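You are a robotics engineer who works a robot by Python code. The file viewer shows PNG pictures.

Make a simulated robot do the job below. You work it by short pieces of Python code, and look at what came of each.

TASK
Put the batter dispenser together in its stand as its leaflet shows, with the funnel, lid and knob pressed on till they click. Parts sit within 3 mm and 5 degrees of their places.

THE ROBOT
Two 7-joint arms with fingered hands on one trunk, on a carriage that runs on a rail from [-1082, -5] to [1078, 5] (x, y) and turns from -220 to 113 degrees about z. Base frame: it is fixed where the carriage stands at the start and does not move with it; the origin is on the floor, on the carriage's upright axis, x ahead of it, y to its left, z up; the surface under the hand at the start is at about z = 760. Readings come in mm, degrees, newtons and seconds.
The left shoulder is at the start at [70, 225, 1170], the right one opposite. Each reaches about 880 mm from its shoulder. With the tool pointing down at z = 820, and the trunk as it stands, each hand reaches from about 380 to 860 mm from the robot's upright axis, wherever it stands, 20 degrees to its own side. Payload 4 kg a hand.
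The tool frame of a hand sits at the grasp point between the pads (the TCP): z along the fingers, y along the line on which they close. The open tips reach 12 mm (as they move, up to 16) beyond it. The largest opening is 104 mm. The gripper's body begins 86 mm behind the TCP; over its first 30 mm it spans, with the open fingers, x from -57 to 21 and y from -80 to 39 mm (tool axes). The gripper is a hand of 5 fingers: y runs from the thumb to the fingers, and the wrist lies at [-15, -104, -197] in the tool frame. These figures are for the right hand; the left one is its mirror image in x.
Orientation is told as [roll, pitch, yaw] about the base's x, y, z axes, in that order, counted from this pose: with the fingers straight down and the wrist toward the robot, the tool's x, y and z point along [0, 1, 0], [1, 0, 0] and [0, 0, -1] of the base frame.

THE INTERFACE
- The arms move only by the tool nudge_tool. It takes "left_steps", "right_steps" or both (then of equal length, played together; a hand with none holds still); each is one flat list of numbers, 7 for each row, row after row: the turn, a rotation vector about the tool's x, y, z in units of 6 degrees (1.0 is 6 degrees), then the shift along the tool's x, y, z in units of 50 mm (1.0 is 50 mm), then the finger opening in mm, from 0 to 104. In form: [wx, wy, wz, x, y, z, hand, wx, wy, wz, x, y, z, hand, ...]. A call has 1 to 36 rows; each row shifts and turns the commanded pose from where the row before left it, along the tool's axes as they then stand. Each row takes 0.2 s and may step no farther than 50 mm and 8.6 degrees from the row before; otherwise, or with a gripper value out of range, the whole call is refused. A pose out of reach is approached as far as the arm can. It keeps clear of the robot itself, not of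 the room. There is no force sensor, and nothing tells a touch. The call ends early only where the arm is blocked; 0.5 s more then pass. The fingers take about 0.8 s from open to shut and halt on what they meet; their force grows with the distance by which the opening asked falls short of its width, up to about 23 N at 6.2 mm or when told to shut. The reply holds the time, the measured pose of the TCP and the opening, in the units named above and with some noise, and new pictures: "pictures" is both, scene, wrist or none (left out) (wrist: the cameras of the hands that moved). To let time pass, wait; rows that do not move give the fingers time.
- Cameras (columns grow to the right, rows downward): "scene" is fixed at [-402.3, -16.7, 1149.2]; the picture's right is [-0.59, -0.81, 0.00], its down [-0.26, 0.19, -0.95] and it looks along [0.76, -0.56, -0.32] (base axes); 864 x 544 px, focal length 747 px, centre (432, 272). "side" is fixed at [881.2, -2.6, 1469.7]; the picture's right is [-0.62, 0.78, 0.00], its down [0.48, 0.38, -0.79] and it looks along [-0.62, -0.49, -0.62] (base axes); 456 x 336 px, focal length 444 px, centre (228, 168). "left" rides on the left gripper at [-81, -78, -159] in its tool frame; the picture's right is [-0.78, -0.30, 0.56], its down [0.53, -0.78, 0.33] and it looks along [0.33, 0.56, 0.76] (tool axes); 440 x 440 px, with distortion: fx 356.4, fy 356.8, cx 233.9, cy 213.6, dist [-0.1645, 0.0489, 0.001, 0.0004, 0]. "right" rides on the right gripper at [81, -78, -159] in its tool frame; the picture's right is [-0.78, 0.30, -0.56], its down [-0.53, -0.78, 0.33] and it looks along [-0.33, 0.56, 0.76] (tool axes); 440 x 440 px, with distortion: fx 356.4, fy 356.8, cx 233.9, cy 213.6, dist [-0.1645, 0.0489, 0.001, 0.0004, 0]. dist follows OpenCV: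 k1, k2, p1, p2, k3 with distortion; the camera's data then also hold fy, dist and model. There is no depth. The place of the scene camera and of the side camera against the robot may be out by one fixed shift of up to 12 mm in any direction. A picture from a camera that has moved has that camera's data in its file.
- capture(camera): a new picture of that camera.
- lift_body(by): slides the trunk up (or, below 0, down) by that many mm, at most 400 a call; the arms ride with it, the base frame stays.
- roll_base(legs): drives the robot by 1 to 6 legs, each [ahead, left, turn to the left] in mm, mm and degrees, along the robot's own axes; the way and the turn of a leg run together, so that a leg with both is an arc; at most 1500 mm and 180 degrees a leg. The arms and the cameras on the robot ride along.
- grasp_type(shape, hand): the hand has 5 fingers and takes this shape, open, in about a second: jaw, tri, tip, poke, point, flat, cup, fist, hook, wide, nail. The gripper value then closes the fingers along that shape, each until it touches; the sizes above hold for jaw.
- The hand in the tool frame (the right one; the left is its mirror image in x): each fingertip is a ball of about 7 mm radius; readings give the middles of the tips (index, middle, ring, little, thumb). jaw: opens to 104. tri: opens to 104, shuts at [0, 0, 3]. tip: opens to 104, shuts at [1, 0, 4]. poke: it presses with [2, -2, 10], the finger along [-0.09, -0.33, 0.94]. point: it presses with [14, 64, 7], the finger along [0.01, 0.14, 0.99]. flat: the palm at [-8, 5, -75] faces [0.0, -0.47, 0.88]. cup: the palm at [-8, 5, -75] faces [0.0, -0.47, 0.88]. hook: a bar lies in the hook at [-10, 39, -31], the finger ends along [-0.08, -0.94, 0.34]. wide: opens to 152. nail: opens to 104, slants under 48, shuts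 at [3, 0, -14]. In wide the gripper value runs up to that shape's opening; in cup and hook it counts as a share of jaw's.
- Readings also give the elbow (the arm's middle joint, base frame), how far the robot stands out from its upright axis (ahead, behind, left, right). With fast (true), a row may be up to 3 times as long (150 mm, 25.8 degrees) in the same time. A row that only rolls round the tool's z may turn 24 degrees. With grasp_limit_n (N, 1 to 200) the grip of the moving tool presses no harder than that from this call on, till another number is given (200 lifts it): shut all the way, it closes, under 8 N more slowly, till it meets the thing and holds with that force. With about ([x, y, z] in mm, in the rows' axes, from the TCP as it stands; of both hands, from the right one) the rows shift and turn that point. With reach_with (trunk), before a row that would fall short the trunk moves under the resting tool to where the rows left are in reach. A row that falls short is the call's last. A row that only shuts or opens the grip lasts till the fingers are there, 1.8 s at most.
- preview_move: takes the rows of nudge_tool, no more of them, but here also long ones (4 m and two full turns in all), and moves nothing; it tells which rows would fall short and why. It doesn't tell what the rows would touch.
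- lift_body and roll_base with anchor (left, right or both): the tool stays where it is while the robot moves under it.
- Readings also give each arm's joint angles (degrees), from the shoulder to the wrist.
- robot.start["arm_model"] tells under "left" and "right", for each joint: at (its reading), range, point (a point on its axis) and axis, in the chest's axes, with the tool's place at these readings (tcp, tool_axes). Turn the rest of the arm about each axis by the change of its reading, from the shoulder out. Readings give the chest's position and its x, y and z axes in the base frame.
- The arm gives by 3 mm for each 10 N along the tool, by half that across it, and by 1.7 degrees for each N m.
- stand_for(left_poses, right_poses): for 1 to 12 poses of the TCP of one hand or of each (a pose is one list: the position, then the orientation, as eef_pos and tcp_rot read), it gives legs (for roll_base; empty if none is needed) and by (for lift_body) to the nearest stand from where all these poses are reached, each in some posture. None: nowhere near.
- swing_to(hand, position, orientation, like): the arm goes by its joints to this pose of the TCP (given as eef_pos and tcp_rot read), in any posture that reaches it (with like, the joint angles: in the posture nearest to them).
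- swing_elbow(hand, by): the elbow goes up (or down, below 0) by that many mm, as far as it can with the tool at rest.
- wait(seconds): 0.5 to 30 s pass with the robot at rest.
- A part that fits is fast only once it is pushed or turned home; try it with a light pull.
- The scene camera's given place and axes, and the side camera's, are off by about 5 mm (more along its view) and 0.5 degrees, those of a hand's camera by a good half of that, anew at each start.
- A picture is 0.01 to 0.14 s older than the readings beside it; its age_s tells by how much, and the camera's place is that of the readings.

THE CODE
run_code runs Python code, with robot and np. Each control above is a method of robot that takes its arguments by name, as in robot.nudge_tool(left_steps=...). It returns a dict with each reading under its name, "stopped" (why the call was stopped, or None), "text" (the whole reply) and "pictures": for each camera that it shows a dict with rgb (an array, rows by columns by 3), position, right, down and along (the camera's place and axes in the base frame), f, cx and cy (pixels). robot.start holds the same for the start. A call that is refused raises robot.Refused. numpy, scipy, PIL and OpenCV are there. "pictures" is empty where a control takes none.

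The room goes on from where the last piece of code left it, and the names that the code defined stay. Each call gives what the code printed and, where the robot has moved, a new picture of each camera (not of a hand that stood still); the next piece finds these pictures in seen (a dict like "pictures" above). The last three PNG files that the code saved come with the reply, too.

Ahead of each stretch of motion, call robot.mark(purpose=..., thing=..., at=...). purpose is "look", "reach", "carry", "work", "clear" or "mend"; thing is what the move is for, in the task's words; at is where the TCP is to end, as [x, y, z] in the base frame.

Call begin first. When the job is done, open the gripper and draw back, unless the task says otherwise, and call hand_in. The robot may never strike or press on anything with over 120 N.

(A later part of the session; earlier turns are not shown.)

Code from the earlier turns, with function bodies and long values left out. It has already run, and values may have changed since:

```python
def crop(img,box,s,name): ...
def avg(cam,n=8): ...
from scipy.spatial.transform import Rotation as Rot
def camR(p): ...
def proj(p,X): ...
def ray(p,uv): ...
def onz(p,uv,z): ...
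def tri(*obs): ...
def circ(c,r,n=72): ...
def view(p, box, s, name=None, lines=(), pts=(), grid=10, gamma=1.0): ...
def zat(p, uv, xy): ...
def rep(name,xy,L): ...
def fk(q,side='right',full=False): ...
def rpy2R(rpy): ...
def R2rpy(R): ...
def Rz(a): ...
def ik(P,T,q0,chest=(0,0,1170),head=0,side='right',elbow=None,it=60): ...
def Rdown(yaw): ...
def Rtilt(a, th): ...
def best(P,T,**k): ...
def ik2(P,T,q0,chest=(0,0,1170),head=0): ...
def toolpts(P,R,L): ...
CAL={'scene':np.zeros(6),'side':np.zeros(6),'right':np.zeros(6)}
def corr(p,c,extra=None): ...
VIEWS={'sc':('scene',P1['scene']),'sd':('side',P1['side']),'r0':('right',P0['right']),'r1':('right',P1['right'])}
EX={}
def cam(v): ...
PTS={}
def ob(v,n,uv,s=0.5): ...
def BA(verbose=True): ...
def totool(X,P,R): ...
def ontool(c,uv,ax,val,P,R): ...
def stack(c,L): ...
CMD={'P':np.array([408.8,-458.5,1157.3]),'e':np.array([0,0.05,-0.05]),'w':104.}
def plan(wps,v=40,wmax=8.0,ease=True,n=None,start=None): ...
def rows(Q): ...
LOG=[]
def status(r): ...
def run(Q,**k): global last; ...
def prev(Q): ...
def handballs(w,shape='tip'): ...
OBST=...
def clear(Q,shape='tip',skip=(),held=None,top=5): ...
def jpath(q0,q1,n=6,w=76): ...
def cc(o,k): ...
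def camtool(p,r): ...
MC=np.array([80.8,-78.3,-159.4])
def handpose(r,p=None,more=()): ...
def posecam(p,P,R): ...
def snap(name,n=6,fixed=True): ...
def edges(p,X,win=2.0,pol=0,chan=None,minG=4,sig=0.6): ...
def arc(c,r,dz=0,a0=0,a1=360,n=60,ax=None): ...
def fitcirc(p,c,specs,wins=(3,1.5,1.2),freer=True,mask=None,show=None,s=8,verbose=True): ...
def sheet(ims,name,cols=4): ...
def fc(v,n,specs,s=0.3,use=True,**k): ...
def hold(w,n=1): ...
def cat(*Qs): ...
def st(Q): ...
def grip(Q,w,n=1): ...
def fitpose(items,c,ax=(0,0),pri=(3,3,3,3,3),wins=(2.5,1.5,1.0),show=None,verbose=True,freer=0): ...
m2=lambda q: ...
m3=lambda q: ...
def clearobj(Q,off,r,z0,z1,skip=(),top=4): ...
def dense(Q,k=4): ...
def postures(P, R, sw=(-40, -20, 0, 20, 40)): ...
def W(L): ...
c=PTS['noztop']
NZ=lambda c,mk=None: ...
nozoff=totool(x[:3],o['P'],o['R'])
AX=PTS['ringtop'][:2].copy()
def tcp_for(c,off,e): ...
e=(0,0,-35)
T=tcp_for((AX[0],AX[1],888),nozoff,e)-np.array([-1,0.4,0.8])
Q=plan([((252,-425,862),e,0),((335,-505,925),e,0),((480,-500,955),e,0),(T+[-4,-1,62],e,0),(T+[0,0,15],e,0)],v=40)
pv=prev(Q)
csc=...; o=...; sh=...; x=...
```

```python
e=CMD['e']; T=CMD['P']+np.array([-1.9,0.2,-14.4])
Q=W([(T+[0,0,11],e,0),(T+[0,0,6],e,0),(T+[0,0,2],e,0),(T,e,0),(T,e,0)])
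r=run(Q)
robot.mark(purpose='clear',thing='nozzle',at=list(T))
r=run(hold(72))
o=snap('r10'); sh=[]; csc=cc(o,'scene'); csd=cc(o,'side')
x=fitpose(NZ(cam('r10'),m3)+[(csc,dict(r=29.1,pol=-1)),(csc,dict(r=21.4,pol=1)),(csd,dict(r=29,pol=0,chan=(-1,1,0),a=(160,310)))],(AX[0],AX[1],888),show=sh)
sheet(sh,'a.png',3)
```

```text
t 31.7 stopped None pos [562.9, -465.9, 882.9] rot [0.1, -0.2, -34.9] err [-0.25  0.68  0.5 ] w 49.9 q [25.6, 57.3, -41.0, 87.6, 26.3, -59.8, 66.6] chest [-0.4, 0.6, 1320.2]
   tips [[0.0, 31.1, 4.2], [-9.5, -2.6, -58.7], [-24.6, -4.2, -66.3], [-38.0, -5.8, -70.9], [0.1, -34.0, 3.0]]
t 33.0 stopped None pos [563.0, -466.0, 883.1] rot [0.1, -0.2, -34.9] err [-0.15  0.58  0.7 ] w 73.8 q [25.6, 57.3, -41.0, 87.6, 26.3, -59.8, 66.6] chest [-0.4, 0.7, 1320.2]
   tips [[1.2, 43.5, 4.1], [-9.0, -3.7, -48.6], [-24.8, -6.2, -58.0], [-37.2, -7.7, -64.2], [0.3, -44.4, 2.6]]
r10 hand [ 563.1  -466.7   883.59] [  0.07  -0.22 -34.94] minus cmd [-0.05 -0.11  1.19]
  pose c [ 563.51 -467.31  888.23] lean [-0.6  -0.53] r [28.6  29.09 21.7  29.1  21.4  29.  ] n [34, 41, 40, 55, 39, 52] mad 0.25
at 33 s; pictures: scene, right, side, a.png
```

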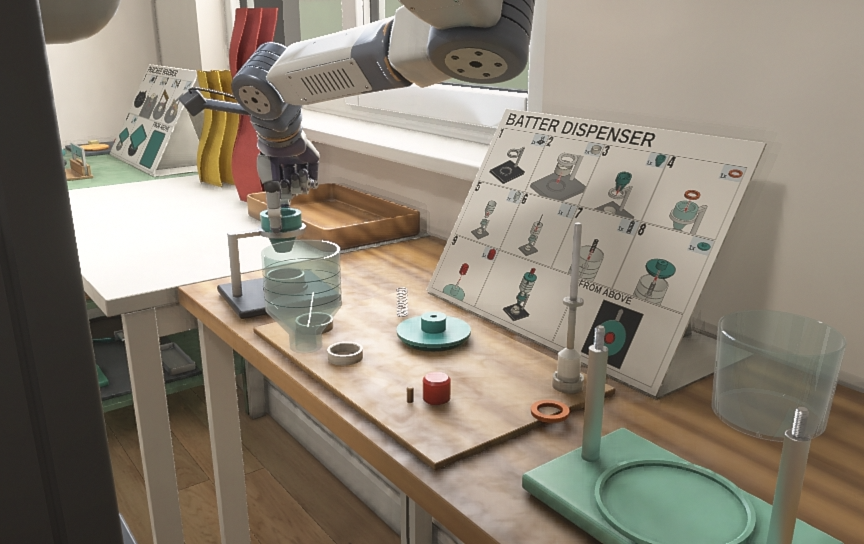

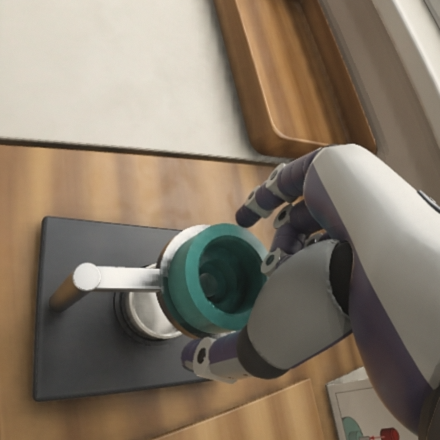

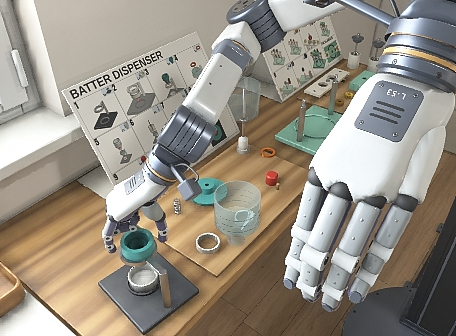

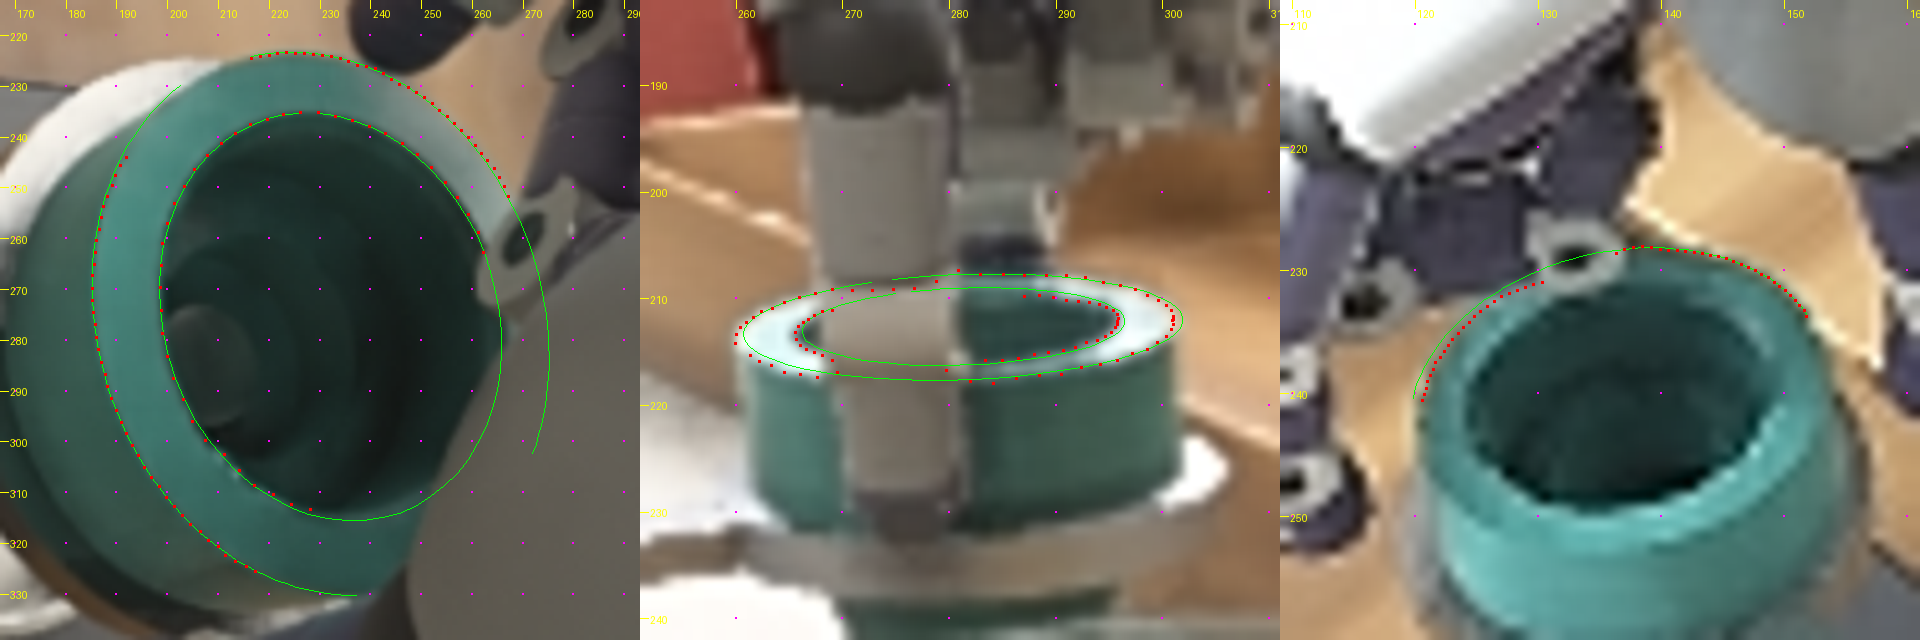

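```python
OBST['nozzle']=(AX[0],AX[1],29,831,888); OBST['rod']=(101,-582.5,4.5,760,952); OBST['collar']=(101,-582.5,11,863,869); OBST['plug']=(101,-582.5,13,760,812); OBST['holder']=(101,-582.5,17.5,760,780)
OBST['mpost']=(-21.5,-482.4,10,760,905); OBST['funnel']=(366,-398,46,818,892); OBST['gasket']=(68.85,-522.75,19.5,760,772)
print(onz(cam('sc'),(524,474.5),780),onz(cam('sc'),(623,428),780),onz(cam('r3'),(374,113),780))
for u in [(305,72),(281,158),(274,190)]: print('board edge',onz(cam('r3'),u,767.2))
G=PTS['gasket'].copy()
for y in (-60,-75,-90,-100,-110,-120,-130):
    Q=W([((G[0],G[1],z),(0,0,y),48) for z in (900,860,820,795,777)]); print(y,end=' '); clear(Q,skip=('gasket','table','mbase'),top=4)
for y in (-95,-105,-115):
    Q=plan([((555,-470,935),(0,0,-37),80),((400,-490,965),(0,0,-55),60),((200,-480,930),(0,0,y+20),50),((85,-510,860),(0,0,y),48),((G[0],G[1],810),(0,0,y),48)],v=42)
    clear(dense(Q)[6:],top=5); prev(cat(Q,W([((G[0],G[1],772),(0,0,y),48)])))
```

```text
[  -9.68 -412.96  780.  ] [  -8.82 -542.42  780.  ] [  -0.93 -541.02  780.  ]
board edge [  67.54 -619.75  767.2 ]
board edge [  63.59 -494.11  767.2 ]
board edge [  61.09 -461.32  767.2 ]
-60 clear [('mpost', (-1.2, 4)), ('plug', (8.9, 4)), ('holder', (10.4, 4)), ('collar', (12.0, 2))]
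-75 clear [('plug', (7.6, 4)), ('holder', (10.4, 4)), ('collar', (10.7, 2)), ('mpost', (12.8, 4))]
-90 clear [('plug', (11.4, 4)), ('collar', (14.3, 2)), ('holder', (14.3, 4)), ('rod', (19.9, 4))]
-100 clear [('plug', (16.0, 4)), ('collar', (18.2, 2)), ('holder', (18.4, 4)), ('rod', (24.5, 4))]
-110 clear [('plug', (21.6, 4)), ('collar', (22.8, 3)), ('holder', (23.4, 4)), ('rod', (29.0, 1))]
-120 clear [('collar', (26.7, 3)), ('plug', (27.7, 4)), ('holder', (28.9, 4)), ('mpost', (30.6, 2))]
-130 clear [('mpost', (28.2, 4)), ('collar', (30.9, 4)), ('plug', (34.1, 4)), ('holder', (34.5, 4))]
clear [('collar', (15.5, 56)), ('plug', (20.8, 61)), ('nozzle', (21.1, 0)), ('rod', (21.9, 55)), ('gasket', (26.4, 61))]
18 rows: right hand would fall short: row 16, 17, 18 (row 16: joint 3, 7 at its end (1 is at the shoulder); short by 27.0 mm and 0.0 degrees; another posture of the arm reaches the last pose; with reach_with the robot looks for a place from which the rows are in reach)
right fingertips at the last pose, as now bent (base frame): [[66.0, -566.0, 769.0], [60.0, -518.0, 821.0], [44.0, -514.0, 831.0], [32.0, -512.0, 837.0], [72.0, -479.0, 770.0]]
clear [('collar', (19.8, 55)), ('nozzle', (21.1, 0)), ('rod', (25.0, 52)), ('plug', (25.5, 61)), ('gasket', (26.4, 61))]
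18 rows: right hand would fall short: row 15, 16, 17, 18 (row 15: joint 3, 7 at its end (1 is at the shoulder); short by 7.0 mm and 0.0 degrees; another posture of the arm reaches the last pose; with reach_with the robot looks for a place from which the rows are in reach)
right fingertips at the last pose, as now bent (base frame): [[59.0, -565.0, 769.0], [61.0, -517.0, 821.0], [46.0, -510.0, 831.0], [35.0, -505.0, 837.0], [80.0, -480.0, 770.0]]
clear [('nozzle', (21.6, 0)), ('collar', (25.1, 55)), ('gasket', (26.4, 61)), ('rod', (28.5, 51)), ('plug', (30.7, 61))]
18 rows: right hand would fall short: row 15, 16, 17, 18 (row 15: joint 3, 7 at its end (1 is at the shoulder); short by 16.0 mm and 1.0 degrees; another posture of the arm reaches the last pose; with reach_with the robot looks for a place from which the rows are in reach)
right fingertips at the last pose, as now bent (base frame): [[51.0, -562.0, 769.0], [62.0, -516.0, 821.0], [49.0, -506.0, 831.0], [39.0, -500.0, 837.0], [87.0, -483.0, 770.0]]
at 33 s; pictures: scene, side
```

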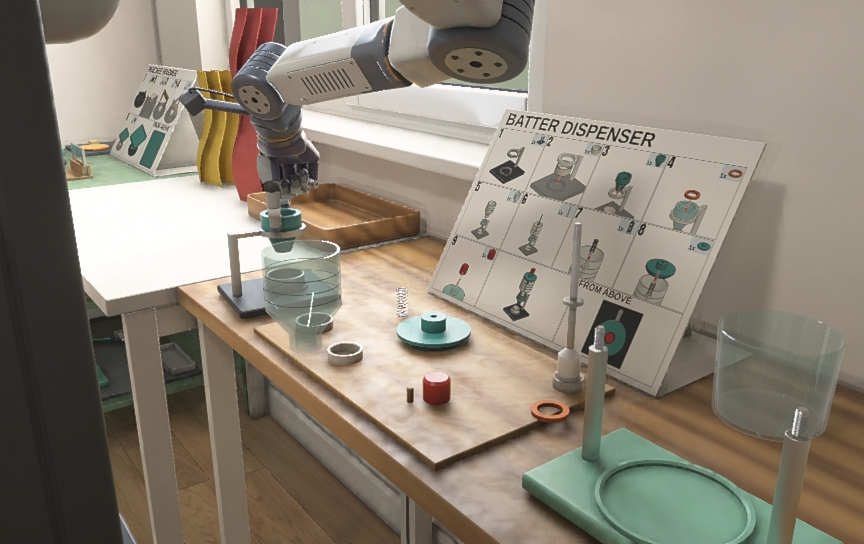

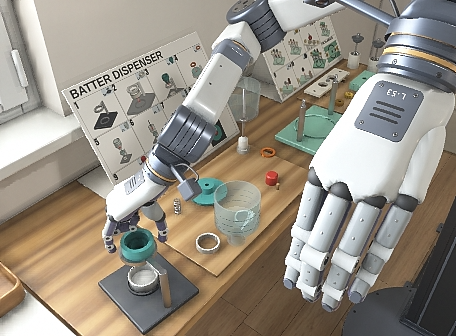

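```python
for bx,hz in ((0,1320),(-100,1320),(-140,1320)):
    print('base',bx,hz)
    for nm,P,y in [('gas',(69,-522,775),-115),('gas',(69,-522,860),-115),('gas',(69,-522,775),-130),('rod',(101,-582,945),-35),('rod',(101,-582,945),-70),('knob',(163,-448,787),-35),('S890',(564,-467,890),-35),('S1180',(564,-467,1180),-35)]:
        q,e_,m,el,w=ik2(P,Rdown(y),[5,80,-70,110,10,-65,130],chest=(bx,0,hz)); print('  ',nm,y,q.round(),'err %.1f marg %.0f'%(e_,m),el.round())
print(robot.stand_for(right_poses=[[69,-522,775,0,0,-115],[564,-467,890,0,0,-35],[101,-582,945,0,0,-35]])['text'])
```

```text
base 0 1320
   gas -115 [-63.  52.   3. 112.   9. -76. 150.] err 0.1 marg 3 [-108. -492. 1206.]
   gas -115 [  73.  106. -147.  127.   21.  -72.  172.] err 2.5 marg 0 [ -14. -555. 1328.]
   gas -130 [-57.  42.  10. 111.  14. -85. 146.] err 0.1 marg 9 [-129. -455. 1167.]
   rod -35 [  53.  131. -126.  121.  -53.  -18.  151.] err 0.0 marg 16 [-106. -491. 1439.]
   rod -70 [  45.  125. -120.  129.   -7.  -43.  144.] err 0.0 marg 15 [ -64. -514. 1440.]
   knob -35 [-17.  83. -72. 117. -34. -61. 147.] err 0.0 marg 25 [  59. -560. 1262.]
   S890 -35 [ 32.  61. -51.  88.  29. -59.  71.] err 0.0 marg 56 [ 176. -514. 1175.]
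   S1180 -35 [ 60.  69. -42. 102.  51. -91.  56.] err 0.0 marg 24 [ 193. -538. 1266.]
base -100 1320
   gas -115 [-42.  50.  -1. 108.  13. -87. 139.] err 0.0 marg 24 [-163. -485. 1145.]
   gas -115 [-49.  41.  19. 123.  12. -99. 124.] err 0.0 marg 16 [-208. -453. 1141.]
   gas -130 [-37.  44.   4. 105.  17. -95. 143.] err 0.0 marg 20 [-161. -463. 1114.]
   rod -35 [  52.  122. -113.  121.   -9.  -22.  117.] err 0.0 marg 23 [-162. -524. 1414.]
   rod -70 [  44.  115. -103.  127.   14.  -51.  132.] err 0.0 marg 17 [-120. -541. 1408.]
   knob -35 [-13.  80. -57. 114. -17. -54. 129.] err 0.0 marg 30 [ -37. -557. 1243.]
   S890 -35 [ 46.  45. -53.  63.  32. -56.  57.] err 0.0 marg 59 [ 159. -456. 1155.]
   S1180 -35 [ 80.  56. -64.  78.  51. -83.  51.] err 0.0 marg 32 [ 171. -499. 1292.]
base -140 1320
   gas -115 [-33.  52.  -6. 105.  16. -90. 140.] err 0.0 marg 25 [-168. -493. 1134.]
   gas -115 [-44.  56.  10. 119.  22. -99. 137.] err 0.0 marg 16 [-187. -509. 1172.]
   gas -130 [-29.  42.   2. 101.  14. -99. 138.] err 0.0 marg 16 [-174. -451. 1087.]
   rod -35 [  45.  116. -104.  120.   -2.  -24.  115.] err 0.0 marg 24 [-168. -538. 1411.]
   rod -70 [ 40. 110. -94. 125.  21. -53. 129.] err 0.0 marg 19 [-136. -551. 1396.]
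   knob -35 [-13.  77. -50. 112. -10. -52. 119.] err 0.0 marg 32 [ -78. -552. 1226.]
   S890 -35 [ 51.  37. -50.  48.  31. -52.  50.] err 0.0 marg 46 [ 156. -419. 1155.]
   S1180 -35 [ 90.  51. -79.  66.  57. -76.  50.] err 0.0 marg 39 [ 159. -477. 1323.]
legs: []
by: 0.0
at 33 s; pictures: scene, side
```

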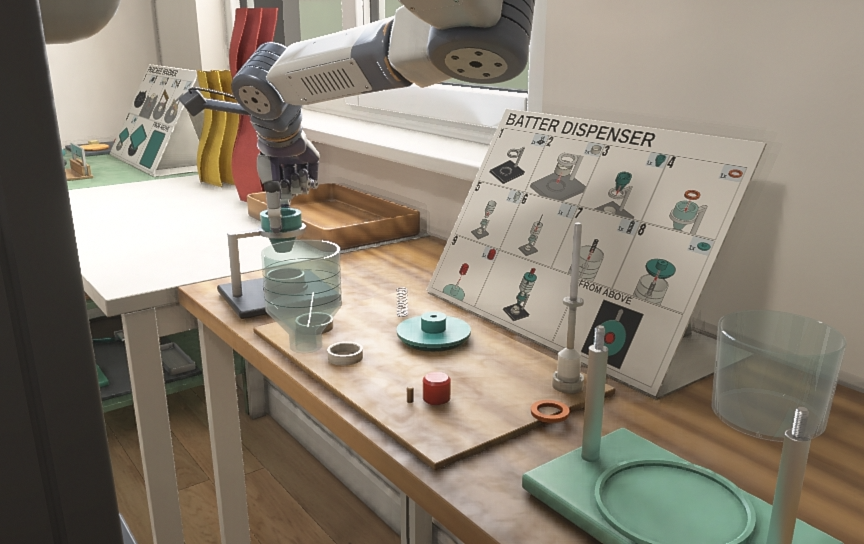

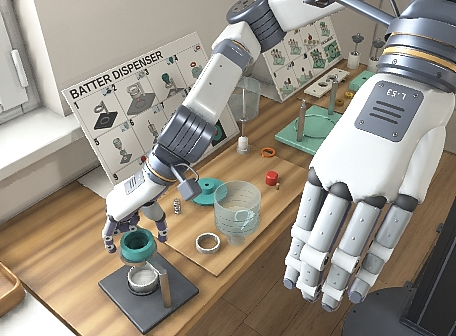

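```python
csc=cam('sc'); csd=cam('sd')
d1=ray(csc,(84,250)); d2=ray(csd,(427,265))
A=np.array([d1[:2],-d2[:2]]).T; t=np.linalg.solve(A,csd['position'][:2]-csc['position'][:2]); Cn=csc['position'][:2]+t[0]*d1[:2]; print('column corner',Cn)
for bx in (0,-80,-110,-140): print(bx,proj(csc,[(Cn[0]+bx,Cn[1],1130),(Cn[0]+bx,Cn[1],1080)]).round())
print(proj(csc,[(AX[0],AX[1],z) for z in (888,1000,1060,1100,1190)]).round())
view(seen['side'],(340,150,456,336),5,'a.png',gamma=.6)
```

```text
column corner [-81.13 -81.64]
0 [[ 57.  73.]
 [ 76. 199.]]
-80 [[111.  87.]
 [132. 243.]]
-110 [[140.  94.]
 [161. 266.]]
-140 [[176. 103.]
 [196. 295.]]
[[281. 213.]
 [276. 134.]
 [273.  90.]
 [271.  60.]
 [266. -11.]]
at 33 s; pictures: a.png
```

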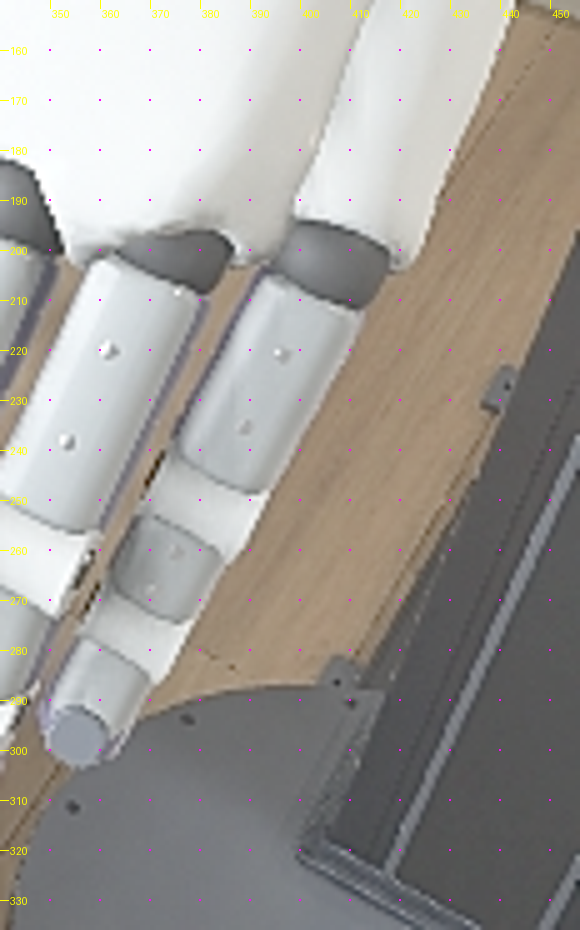

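```python
e=CMD['e']
Q=plan([((562,-467,915),e,74),((545,-475,955),e,78)],v=30)
robot.mark(purpose='clear',thing='nozzle',at=[545,-475,955])
r=run(Q); pre=last
robot.mark(purpose='reach',thing='gasket',at=[69,-523,775])
rb=robot.roll_base(legs=[[-110,0,0]]); print(rb['text'])
rg=robot.grasp_type(shape='nail',hand='right'); print(rg['text'])
```

```text
t 34.5 stopped None pos [545.0, -475.3, 954.8] rot [0.1, -0.3, -34.9] err [ 0.  -0.3 -0.2] w 79.1 q [26.9, 66.6, -39.1, 98.5, 33.8, -65.7, 67.0] chest [-1.2, 0.9, 1318.5]
   tips [[-0.7, 45.9, 3.9], [-9.1, -3.7, -47.6], [-25.0, -7.2, -55.0], [-35.5, -8.0, -61.6], [-0.5, -46.8, 2.9]]
time: 36.2
left_eef_pos: [504.4, -99.4, 1186.2]
left_tcp_rot: [0.0, -0.1, 0.0]
left_width: 103.9
left_shape: jaw
left_fingertips: [[-6.2, 57.5, 3.7], [11.2, 58.9, 4.5], [27.9, 59.9, -0.3], [42.4, 57.5, -18.5], [-0.2, -59.1, 1.6]]
left_joint angles: [98.3, 2.2, -90.2, 76.4, -117.8, 82.3, -103.9]
left_elbow: [292.4, 217.5, 1368.1]
right_eef_pos: [432.2, -476.4, 955.5]
right_tcp_rot: [0.0, 0.0, -35.0]
right_width: 79.1
right_shape: tip
right_fingertips: [[-0.7, 45.9, 3.9], [-9.1, -3.7, -47.6], [-25.0, -7.2, -55.0], [-35.5, -8.0, -61.6], [-0.5, -46.8, 2.9]]
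right_joint angles: [27.2, 66.4, -39.2, 98.2, 34.0, -66.0, 66.6]
right_elbow: [40.1, -532.7, 1193.6]
trunk travel left (down, up): [-814.0, 126.0]
robot x, y, heading: [-110.7, -5.6, 0.0]
stands out: [1409.0, 1192.0, 285.0, 606.0]
chest position: [-113.8, -1.3, 1319.1]
chest axes: [[1.0, -0.0002, 0.0019], [0.0002, 1.0, 0.0004], [-0.0019, -0.0004, 1.0]]
time: 37.1
left_eef_pos: [506.8, -100.3, 1184.5]
left_tcp_rot: [0.0, 0.0, 0.0]
left_width: 103.9
left_shape: jaw
left_fingertips: [[-6.2, 57.5, 3.7], [11.2, 58.9, 4.5], [27.9, 59.9, -0.3], [42.4, 57.5, -18.5], [-0.2, -59.1, 1.6]]
left_joint angles: [98.3, 2.2, -90.2, 76.4, -117.8, 82.3, -103.9]
left_elbow: [292.4, 217.5, 1368.1]
right_eef_pos: [434.7, -475.4, 954.2]
right_tcp_rot: [-0.1, 0.0, -35.0]
right_width: 95.1
right_shape: nail
right_fingertips: [[0.2, 57.1, 2.9], [-9.1, -3.7, -47.6], [-25.0, -7.2, -55.0], [-35.5, -8.0, -61.6], [-0.7, -59.0, 1.0]]
right_joint angles: [27.2, 66.4, -39.2, 98.2, 34.0, -66.0, 66.6]
right_elbow: [40.1, -532.7, 1193.6]
trunk travel left (down, up): [-814.0, 126.0]
robot x, y, heading: [-110.9, -5.6, 0.0]
stands out: [1409.0, 1192.0, 285.0, 605.0]
chest position: [-110.0, 0.7, 1317.8]
chest axes: [[1.0, 0.0, -0.0003], [0.0, 1.0, -0.0001], [0.0003, 0.0001, 1.0]]
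at 37 s; pictures: scene, right, left, side
```

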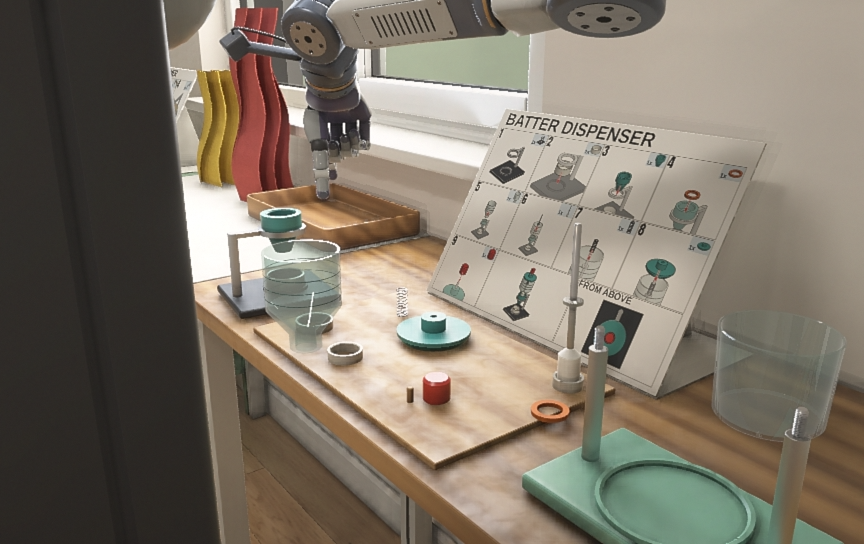

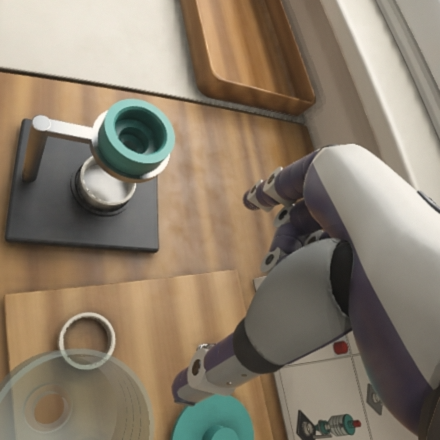

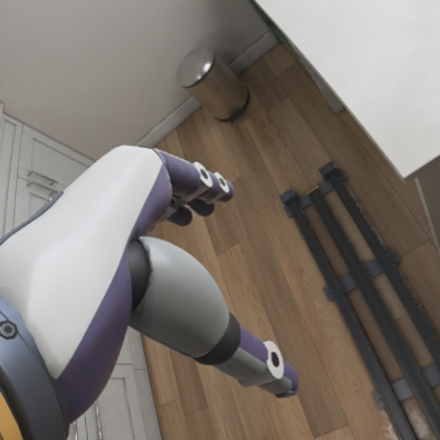

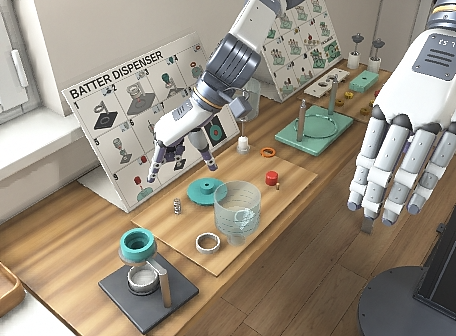

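```python
last=rg; BXY=np.array([-110.3,0.0]); CH=np.array([BXY[0],0,1319.5])
def handpose(r,p=None,more=()):
    Ps=[];Rs=[];W_=[]
    for rr in (r,)+tuple(more):
        pf,Tf=fk(rr['right_joint angles']); U,_,Vt=np.linalg.svd(Tf); Tf=U@Vt
        Ps+=[np.array(rr['right_eef_pos']),pf+np.array([BXY[0],BXY[1],rr['chest position'][2]])]; Rs+=[rpy2R(rr['right_tcp_rot']),Tf]; W_+=[1,0.8]
    R=Rot.from_matrix(Rs).mean().as_matrix()
    if p is not None: Ps.append(p['position']-R@MC); W_.append(0.5)
    return np.average(Ps,0,W_),R
print('old',np.mean([np.array(r['right_eef_pos'])-fk(r['right_joint angles'])[0] for c,r in LOG],0),np.std([np.array(r['right_eef_pos'])-fk(r['right_joint angles'])[0] for c,r in LOG],0), 'new',np.array(rg['right_eef_pos'])-fk(rg['right_joint angles'])[0])
CMD['P']=CMD['P']+[-110.3,0,0]; CMD['w']=104.
o=snap('r11'); sh=[]
PTS['noz2']=np.array([563.9,-467.0,888.2]); VIEWS['sc']=('scene',VIEWS['sc'][1])
VIEWS['sc2']=('scene',o['scene']); VIEWS['sd2']=('side',o['side'])
fc('r11','noz2',[dict(r=28.6,pol=-1,chan=(-1,1,0),a=(-90,60)),dict(r=29,pol=-1,a=(110,230)),dict(r=21.7,pol=1)])
fc('r10','noz2',[dict(r=28.6,pol=-1,chan=(-1,1,0),a=(-130,10)),dict(r=29.1,pol=-1,a=(30,170)),dict(r=21.7,pol=1)],mask=m3,s=0.5)
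fc('sc2','noz2',[dict(r=29.1,pol=-1),dict(r=21.4,pol=1)])
fc('sd2','noz2',[dict(r=28.6,pol=-1,chan=(-1,1,0),a=(160,310)),dict(r=21.4,pol=1,a=(-10,130))])
fc('r11','ringA',[dict(r=24.6,pol=-1),dict(r=21.2,pol=1)],s=0.4)
fc('r11','funtop',[dict(r=46,minG=2)],s=0.4)
sheet(sh,'a.png',3)
for y in (-110,-118):
    Q=plan([((290,-485,950),(0,0,-62),70),((150,-490,905),(0,0,y+15),52),((80,-515,850),(0,0,y),48),((G[0],G[1],805),(0,0,y),48)],v=42)
    clear(dense(Q),top=5); prev(cat(Q,W([((G[0],G[1],765),(0,0,y),48)])))
```

```text
old [  -0.39    0.32 1320.07] [0.32 0.65 0.91] new [-110.7    -0.57 1317.95]
r11 hand [ 434.6  -475.34  954.1 ] [ -0.12  -0.   -34.96] minus cmd [-0.1  -0.34 -0.9 ]
r11 noz2  fit uv [141.37 129.78] r [28.71 29.15 21.74] n [60, 53, 57] mad 0.10 C [ 563.8  -466.77  888.03]
r10 noz2  fit uv [234.51 274.65] r [28.73 29.1  21.94] n [34, 40, 38] mad 0.10 C [ 563.25 -467.42  888.41]
sc2 noz2  fit uv [281.36 212.75] r [30.15 20.  ] n [57, 60] mad 0.20 C [ 563.67 -467.32  887.89]
sd2 noz2  fit uv [136.95 239.97] r [28.73 21.74] n [60, 60] mad 0.06 C [ 563.09 -466.64  888.36]
r11 ringA  fit uv [ 88.13 340.47] r [24.6  21.15] n [60, 60] mad 0.10 C [ 415.38 -435.98  778.42]
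r11 funtop  fit uv [ 75.59 434.79] r [46.07] n [26] mad 0.09 C [ 366.14 -398.11  891.77]
clear [('collar', (21.5, 48)), ('gasket', (21.8, 55)), ('rod', (24.5, 45)), ('plug', (27.5, 55)), ('holder', (30.2, 55))]
15 rows: every row is in reach
right fingertips at the last pose, as now bent (base frame): [[49.0, -577.0, 762.0], [61.0, -517.0, 812.0], [47.0, -509.0, 820.0], [37.0, -504.0, 827.0], [89.0, -467.0, 764.0]]
clear [('gasket', (21.8, 59)), ('collar', (26.0, 52)), ('rod', (27.3, 48)), ('mpost', (31.3, 59)), ('table', (31.5, 59))]
16 rows: every row is in reach
right fingertips at the last pose, as now bent (base frame): [[42.0, -574.0, 762.0], [62.0, -516.0, 812.0], [50.0, -506.0, 820.0], [41.0, -500.0, 827.0], [97.0, -471.0, 764.0]]
at 37 s; pictures: scene, side, a.png
```

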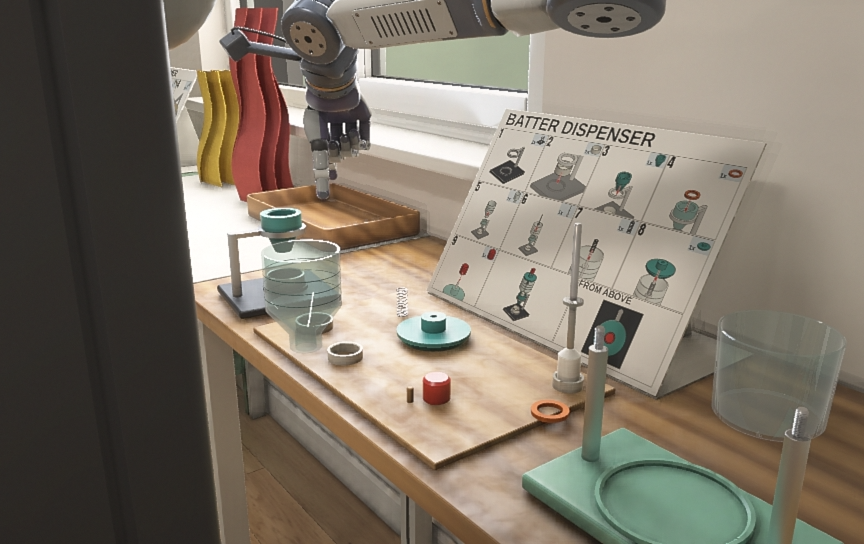

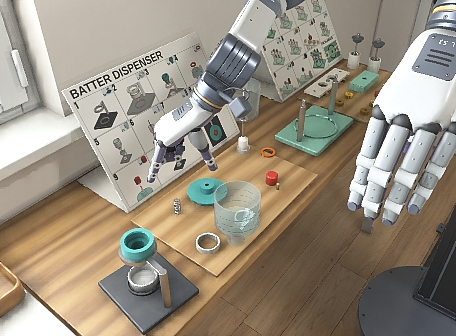

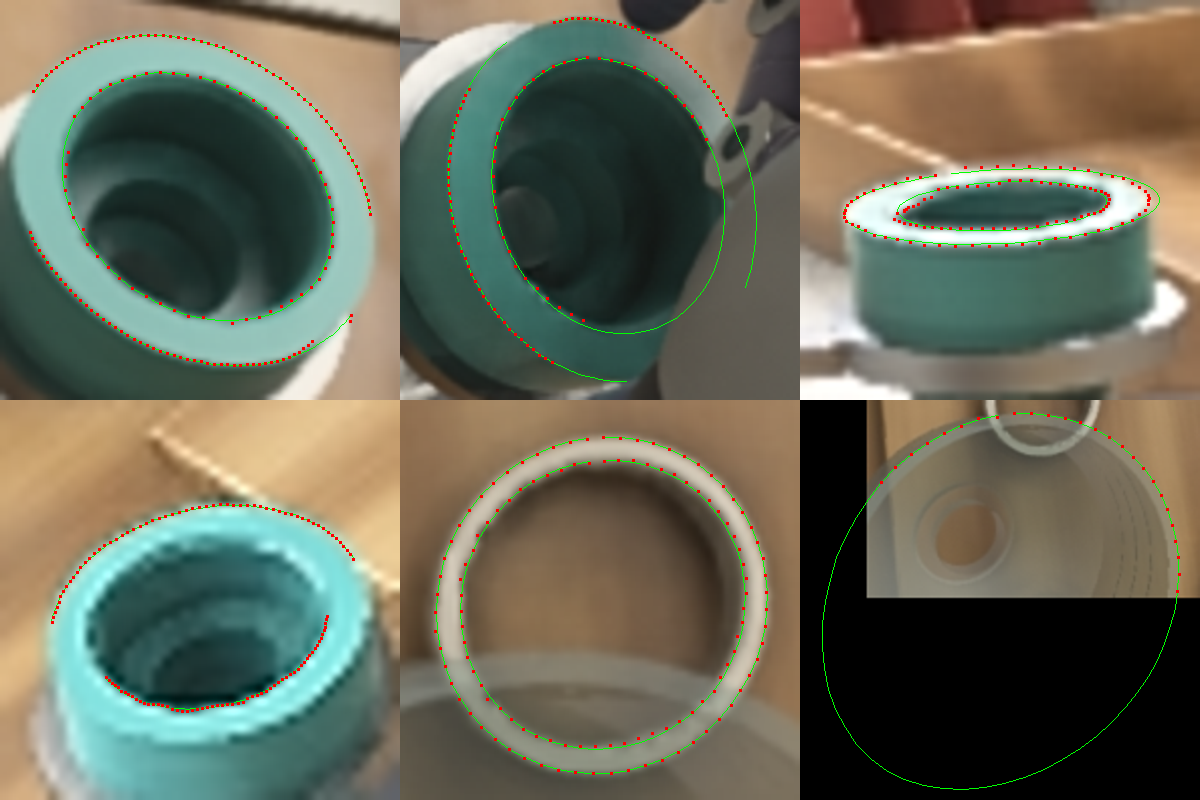

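```python
ob('sc2','noz2',(280.6,212.75),0.3); BA(False); print(PTS['noz2'],PTS['ringtop'],PTS['gasket'])
G=PTS['gasket'].copy(); y=-116
Q=plan([((290,-485,950),(0,0,-62),70),((150,-490,905),(0,0,y+15),52),((80,-515,850),(0,0,y),48),((G[0],G[1],800),(0,0,y),48)],v=42)
clear(dense(Q),top=5); pv=prev(cat(Q,W([((G[0],G[1],765),(0,0,y),48)])))
if 'every row' in pv['text']:
    robot.mark(purpose='reach',thing='gasket',at=[69,-523,775])
    r=run(Q); o=snap('r12'); sh=[]
    tp=toolpts(o['P'],o['R'],r['right_fingertips'])
    LL=stack(G,[(19.5,G[2]),(13,G[2])])
    view(cam('r12'),(140,170,340,390),6,'a.png',lines=LL,pts=tp)
    view(cc(o,'scene'),(470,300,630,450),8,'b.png',lines=LL,pts=tp)
    view(cc(o,'side'),(230,90,320,170),12,'c.png',lines=LL,pts=tp)
```

```text
[ 563.09 -466.3   888.61] [ 564.13 -466.81  867.36] [  68.92 -522.44  772.38]
clear [('gasket', (17.1, 55)), ('collar', (24.9, 48)), ('rod', (26.5, 44)), ('table', (26.5, 55)), ('plug', (30.7, 55))]
15 rows: every row is in reach
right fingertips at the last pose, as now bent (base frame): [[44.0, -574.0, 762.0], [62.0, -516.0, 812.0], [49.0, -506.0, 820.0], [40.0, -500.0, 827.0], [95.0, -469.0, 764.0]]
t 40.5 stopped None pos [68.9, -522.7, 799.3] rot [0.2, 0.1, -116.1] err [-0.02 -0.26 -0.7 ] w 46.9 q [-11.7, 81.3, -51.3, 112.3, 33.7, -76.6, 169.7] chest [-110.4, 0.6, 1317.9]
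   tips [[0.8, 31.3, -13.4], [-9.1, -3.7, -47.6], [-25.0, -7.2, -55.0], [-35.5, -8.0, -61.6], [1.0, -30.9, -13.2]]
r12 hand [  68.16 -522.44  799.83] [   0.17    0.08 -116.11] minus cmd [-0.77  0.   -0.17]
at 40 s; pictures: scene, right, side, a.png, b.png, c.png
```

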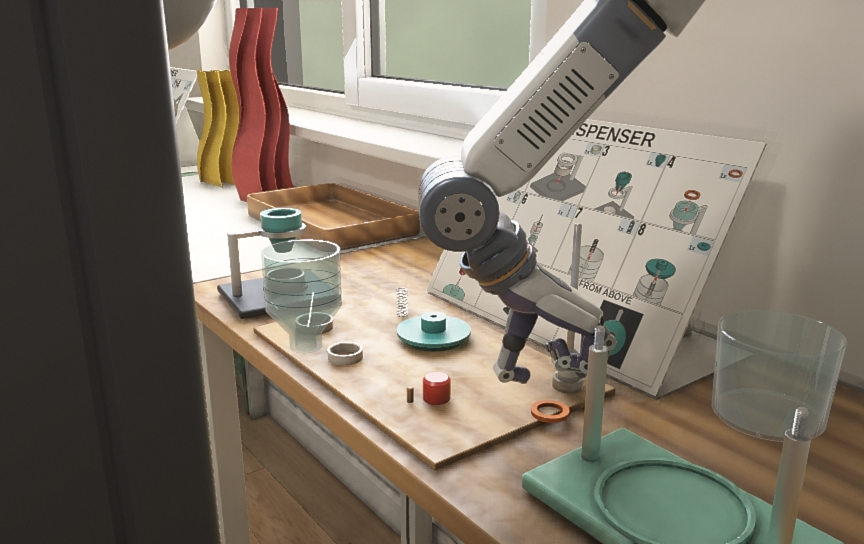

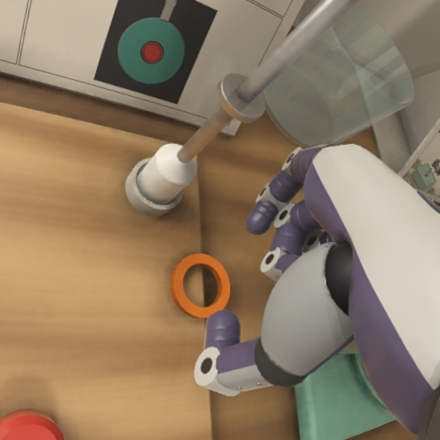

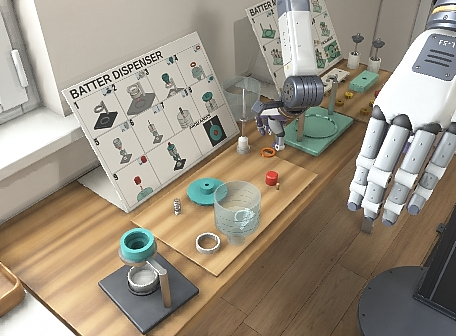

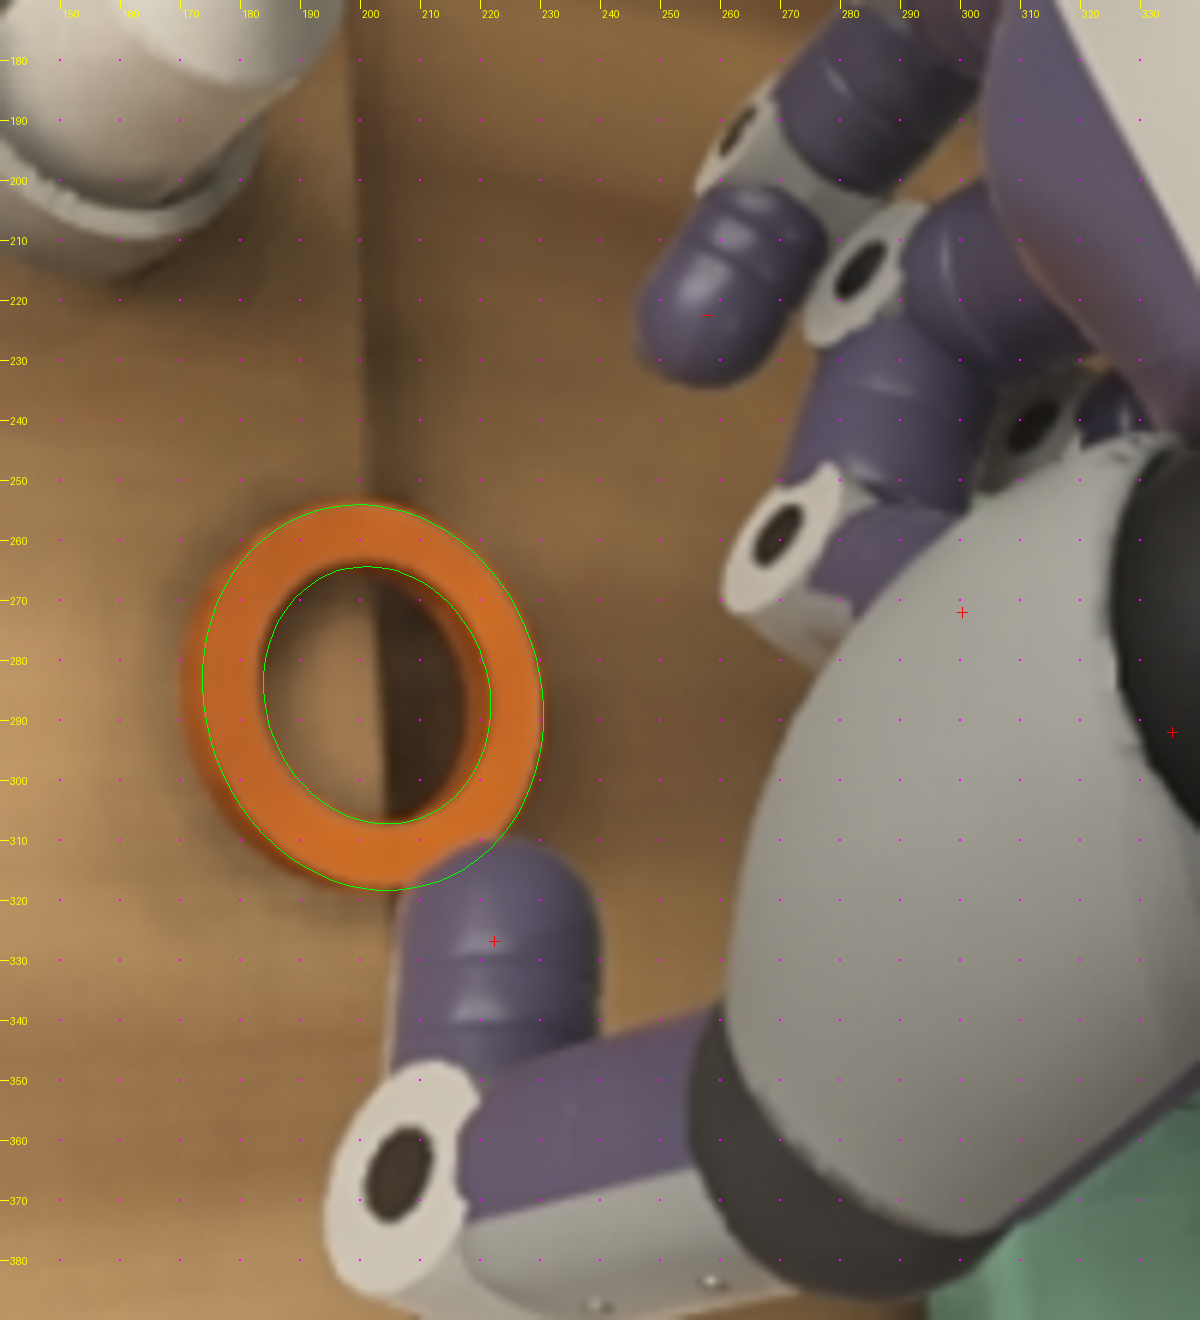

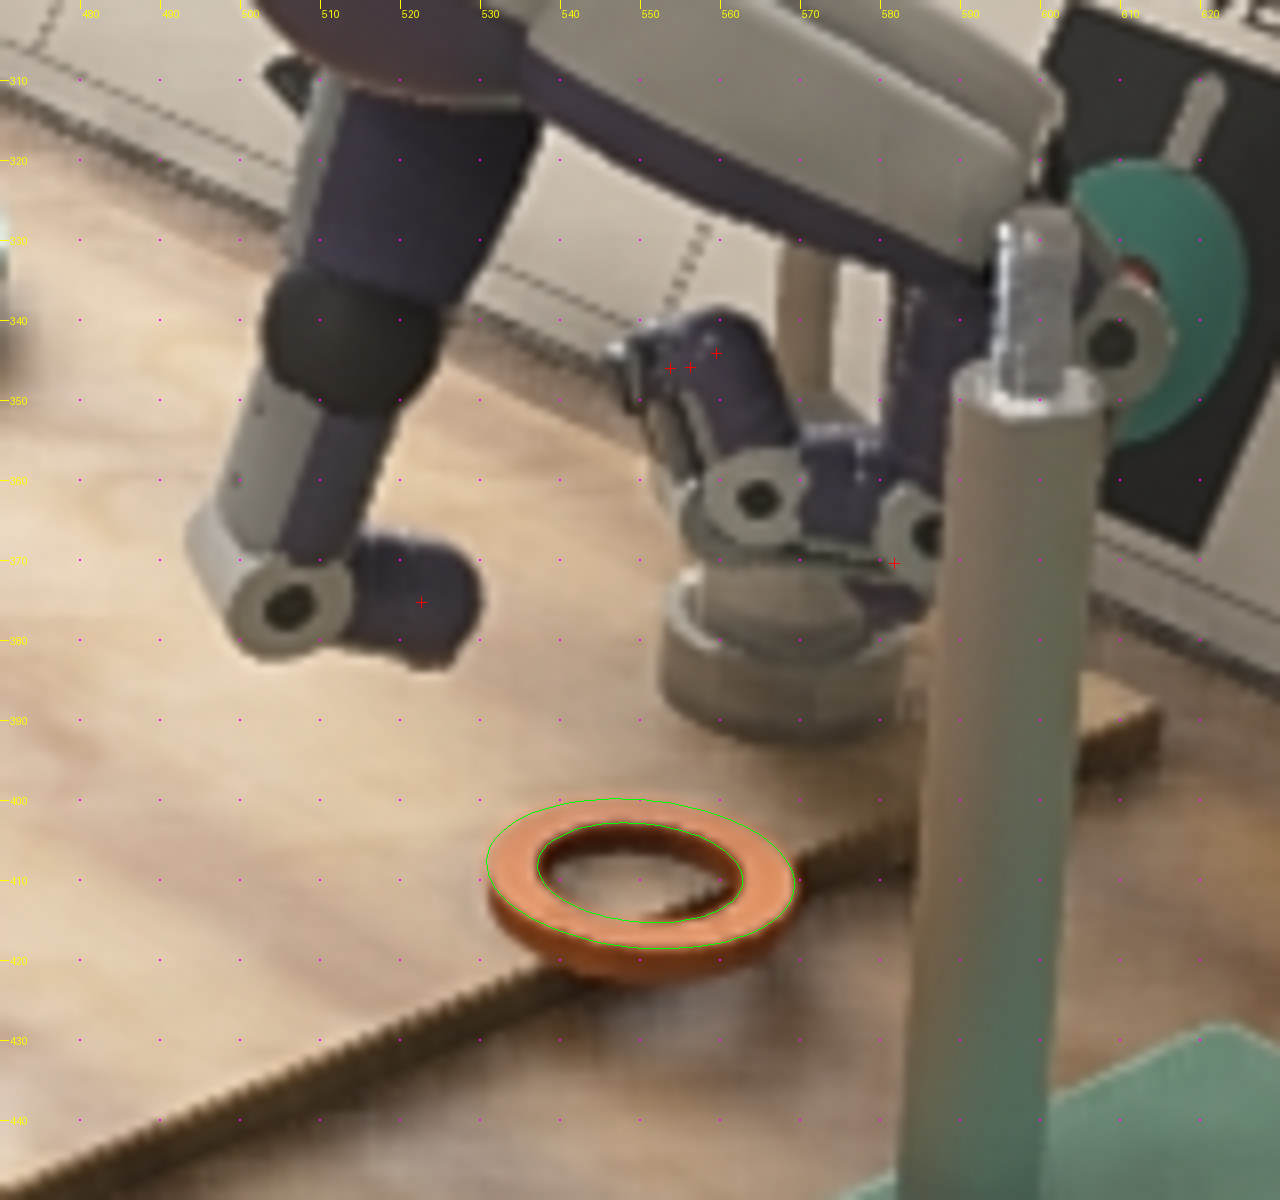

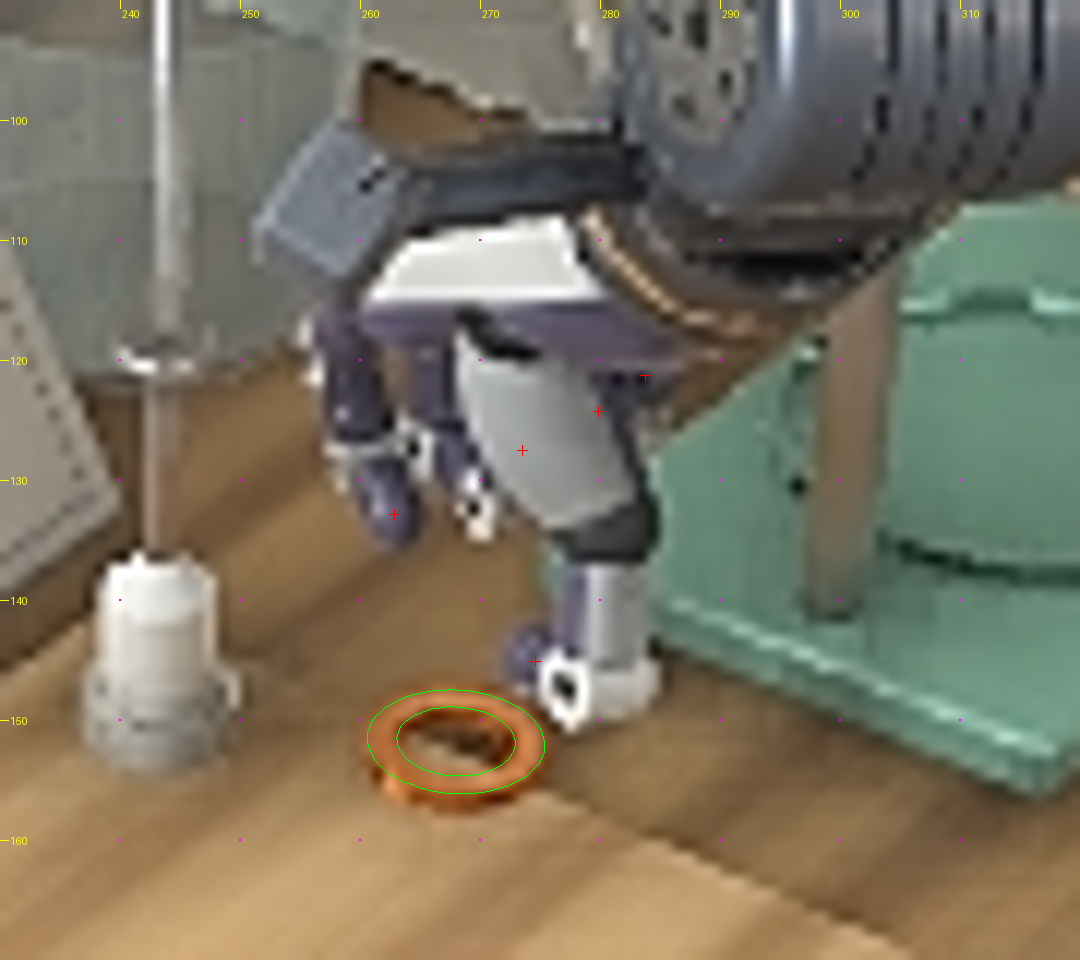

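```python
sh=[]
fc('r12','gasket',[dict(r=19.5,pol=-1,chan=(1,-1,0),a=(110,290)),dict(r=13,pol=1,chan=(1,-1,0),a=(-60,110))],mask=lambda q:q[1]<307 or q[0]<205)
BA(False); G=PTS['gasket'].copy(); print(G, EX['r12'])
csc=cc(o,'scene')
for u in [(524,383.7),(504,382.7),(530,375),(527,383),(506,376)]: print(u,ontool(csc,u,0,0,o['P'],o['R']))
x=fitpose([(cam('r12'),dict(r=19.5,pol=-1,chan=(1,-1,0),a=(110,290),free=1,mask=lambda q:q[1]<307 or q[0]<205)),(cam('r12'),dict(r=19.5,dz=-5,pol=-1,chan=(1,-1,0),a=(-50,80),free=1,mask=lambda q:q[1]<307 or q[0]<205))],G,pri=(.3,.3,.1,.01,.01),show=sh)
sheet(sh,'a.png')
prev(W([((G[0],G[1],759),(0,0,-116),48)]))
```

```text
r12 gasket  fit uv [202.88 285.13] r [19.63 13.21] n [50, 60] mad 0.08 C [  69.21 -522.7   772.27]
[  69.03 -522.74  772.15] [-0.04  0.04  0.01 -0.    0.   -0.  ]
(524, 383.7) [  0.   -29.37  -4.23]
(504, 382.7) [  0.   -50.22  -7.22]
(530, 375) [  0.   -23.52 -13.38]
(527, 383) [  0.   -26.27  -4.73]
(506, 376) [ -0.   -48.4  -14.46]
  pose c [  68.98 -522.83  772.16] lean [ 0. -0.] r [19.57 19.17] n [50, 53] mad 0.11
1 rows: every row is in reach
right fingertips at the last pose, as now bent (base frame): [[56.0, -552.0, 773.0], [62.0, -516.0, 806.0], [49.0, -506.0, 814.0], [40.0, -500.0, 821.0], [83.0, -496.0, 773.0]]
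at 40 s; pictures: scene, side, a.png
```

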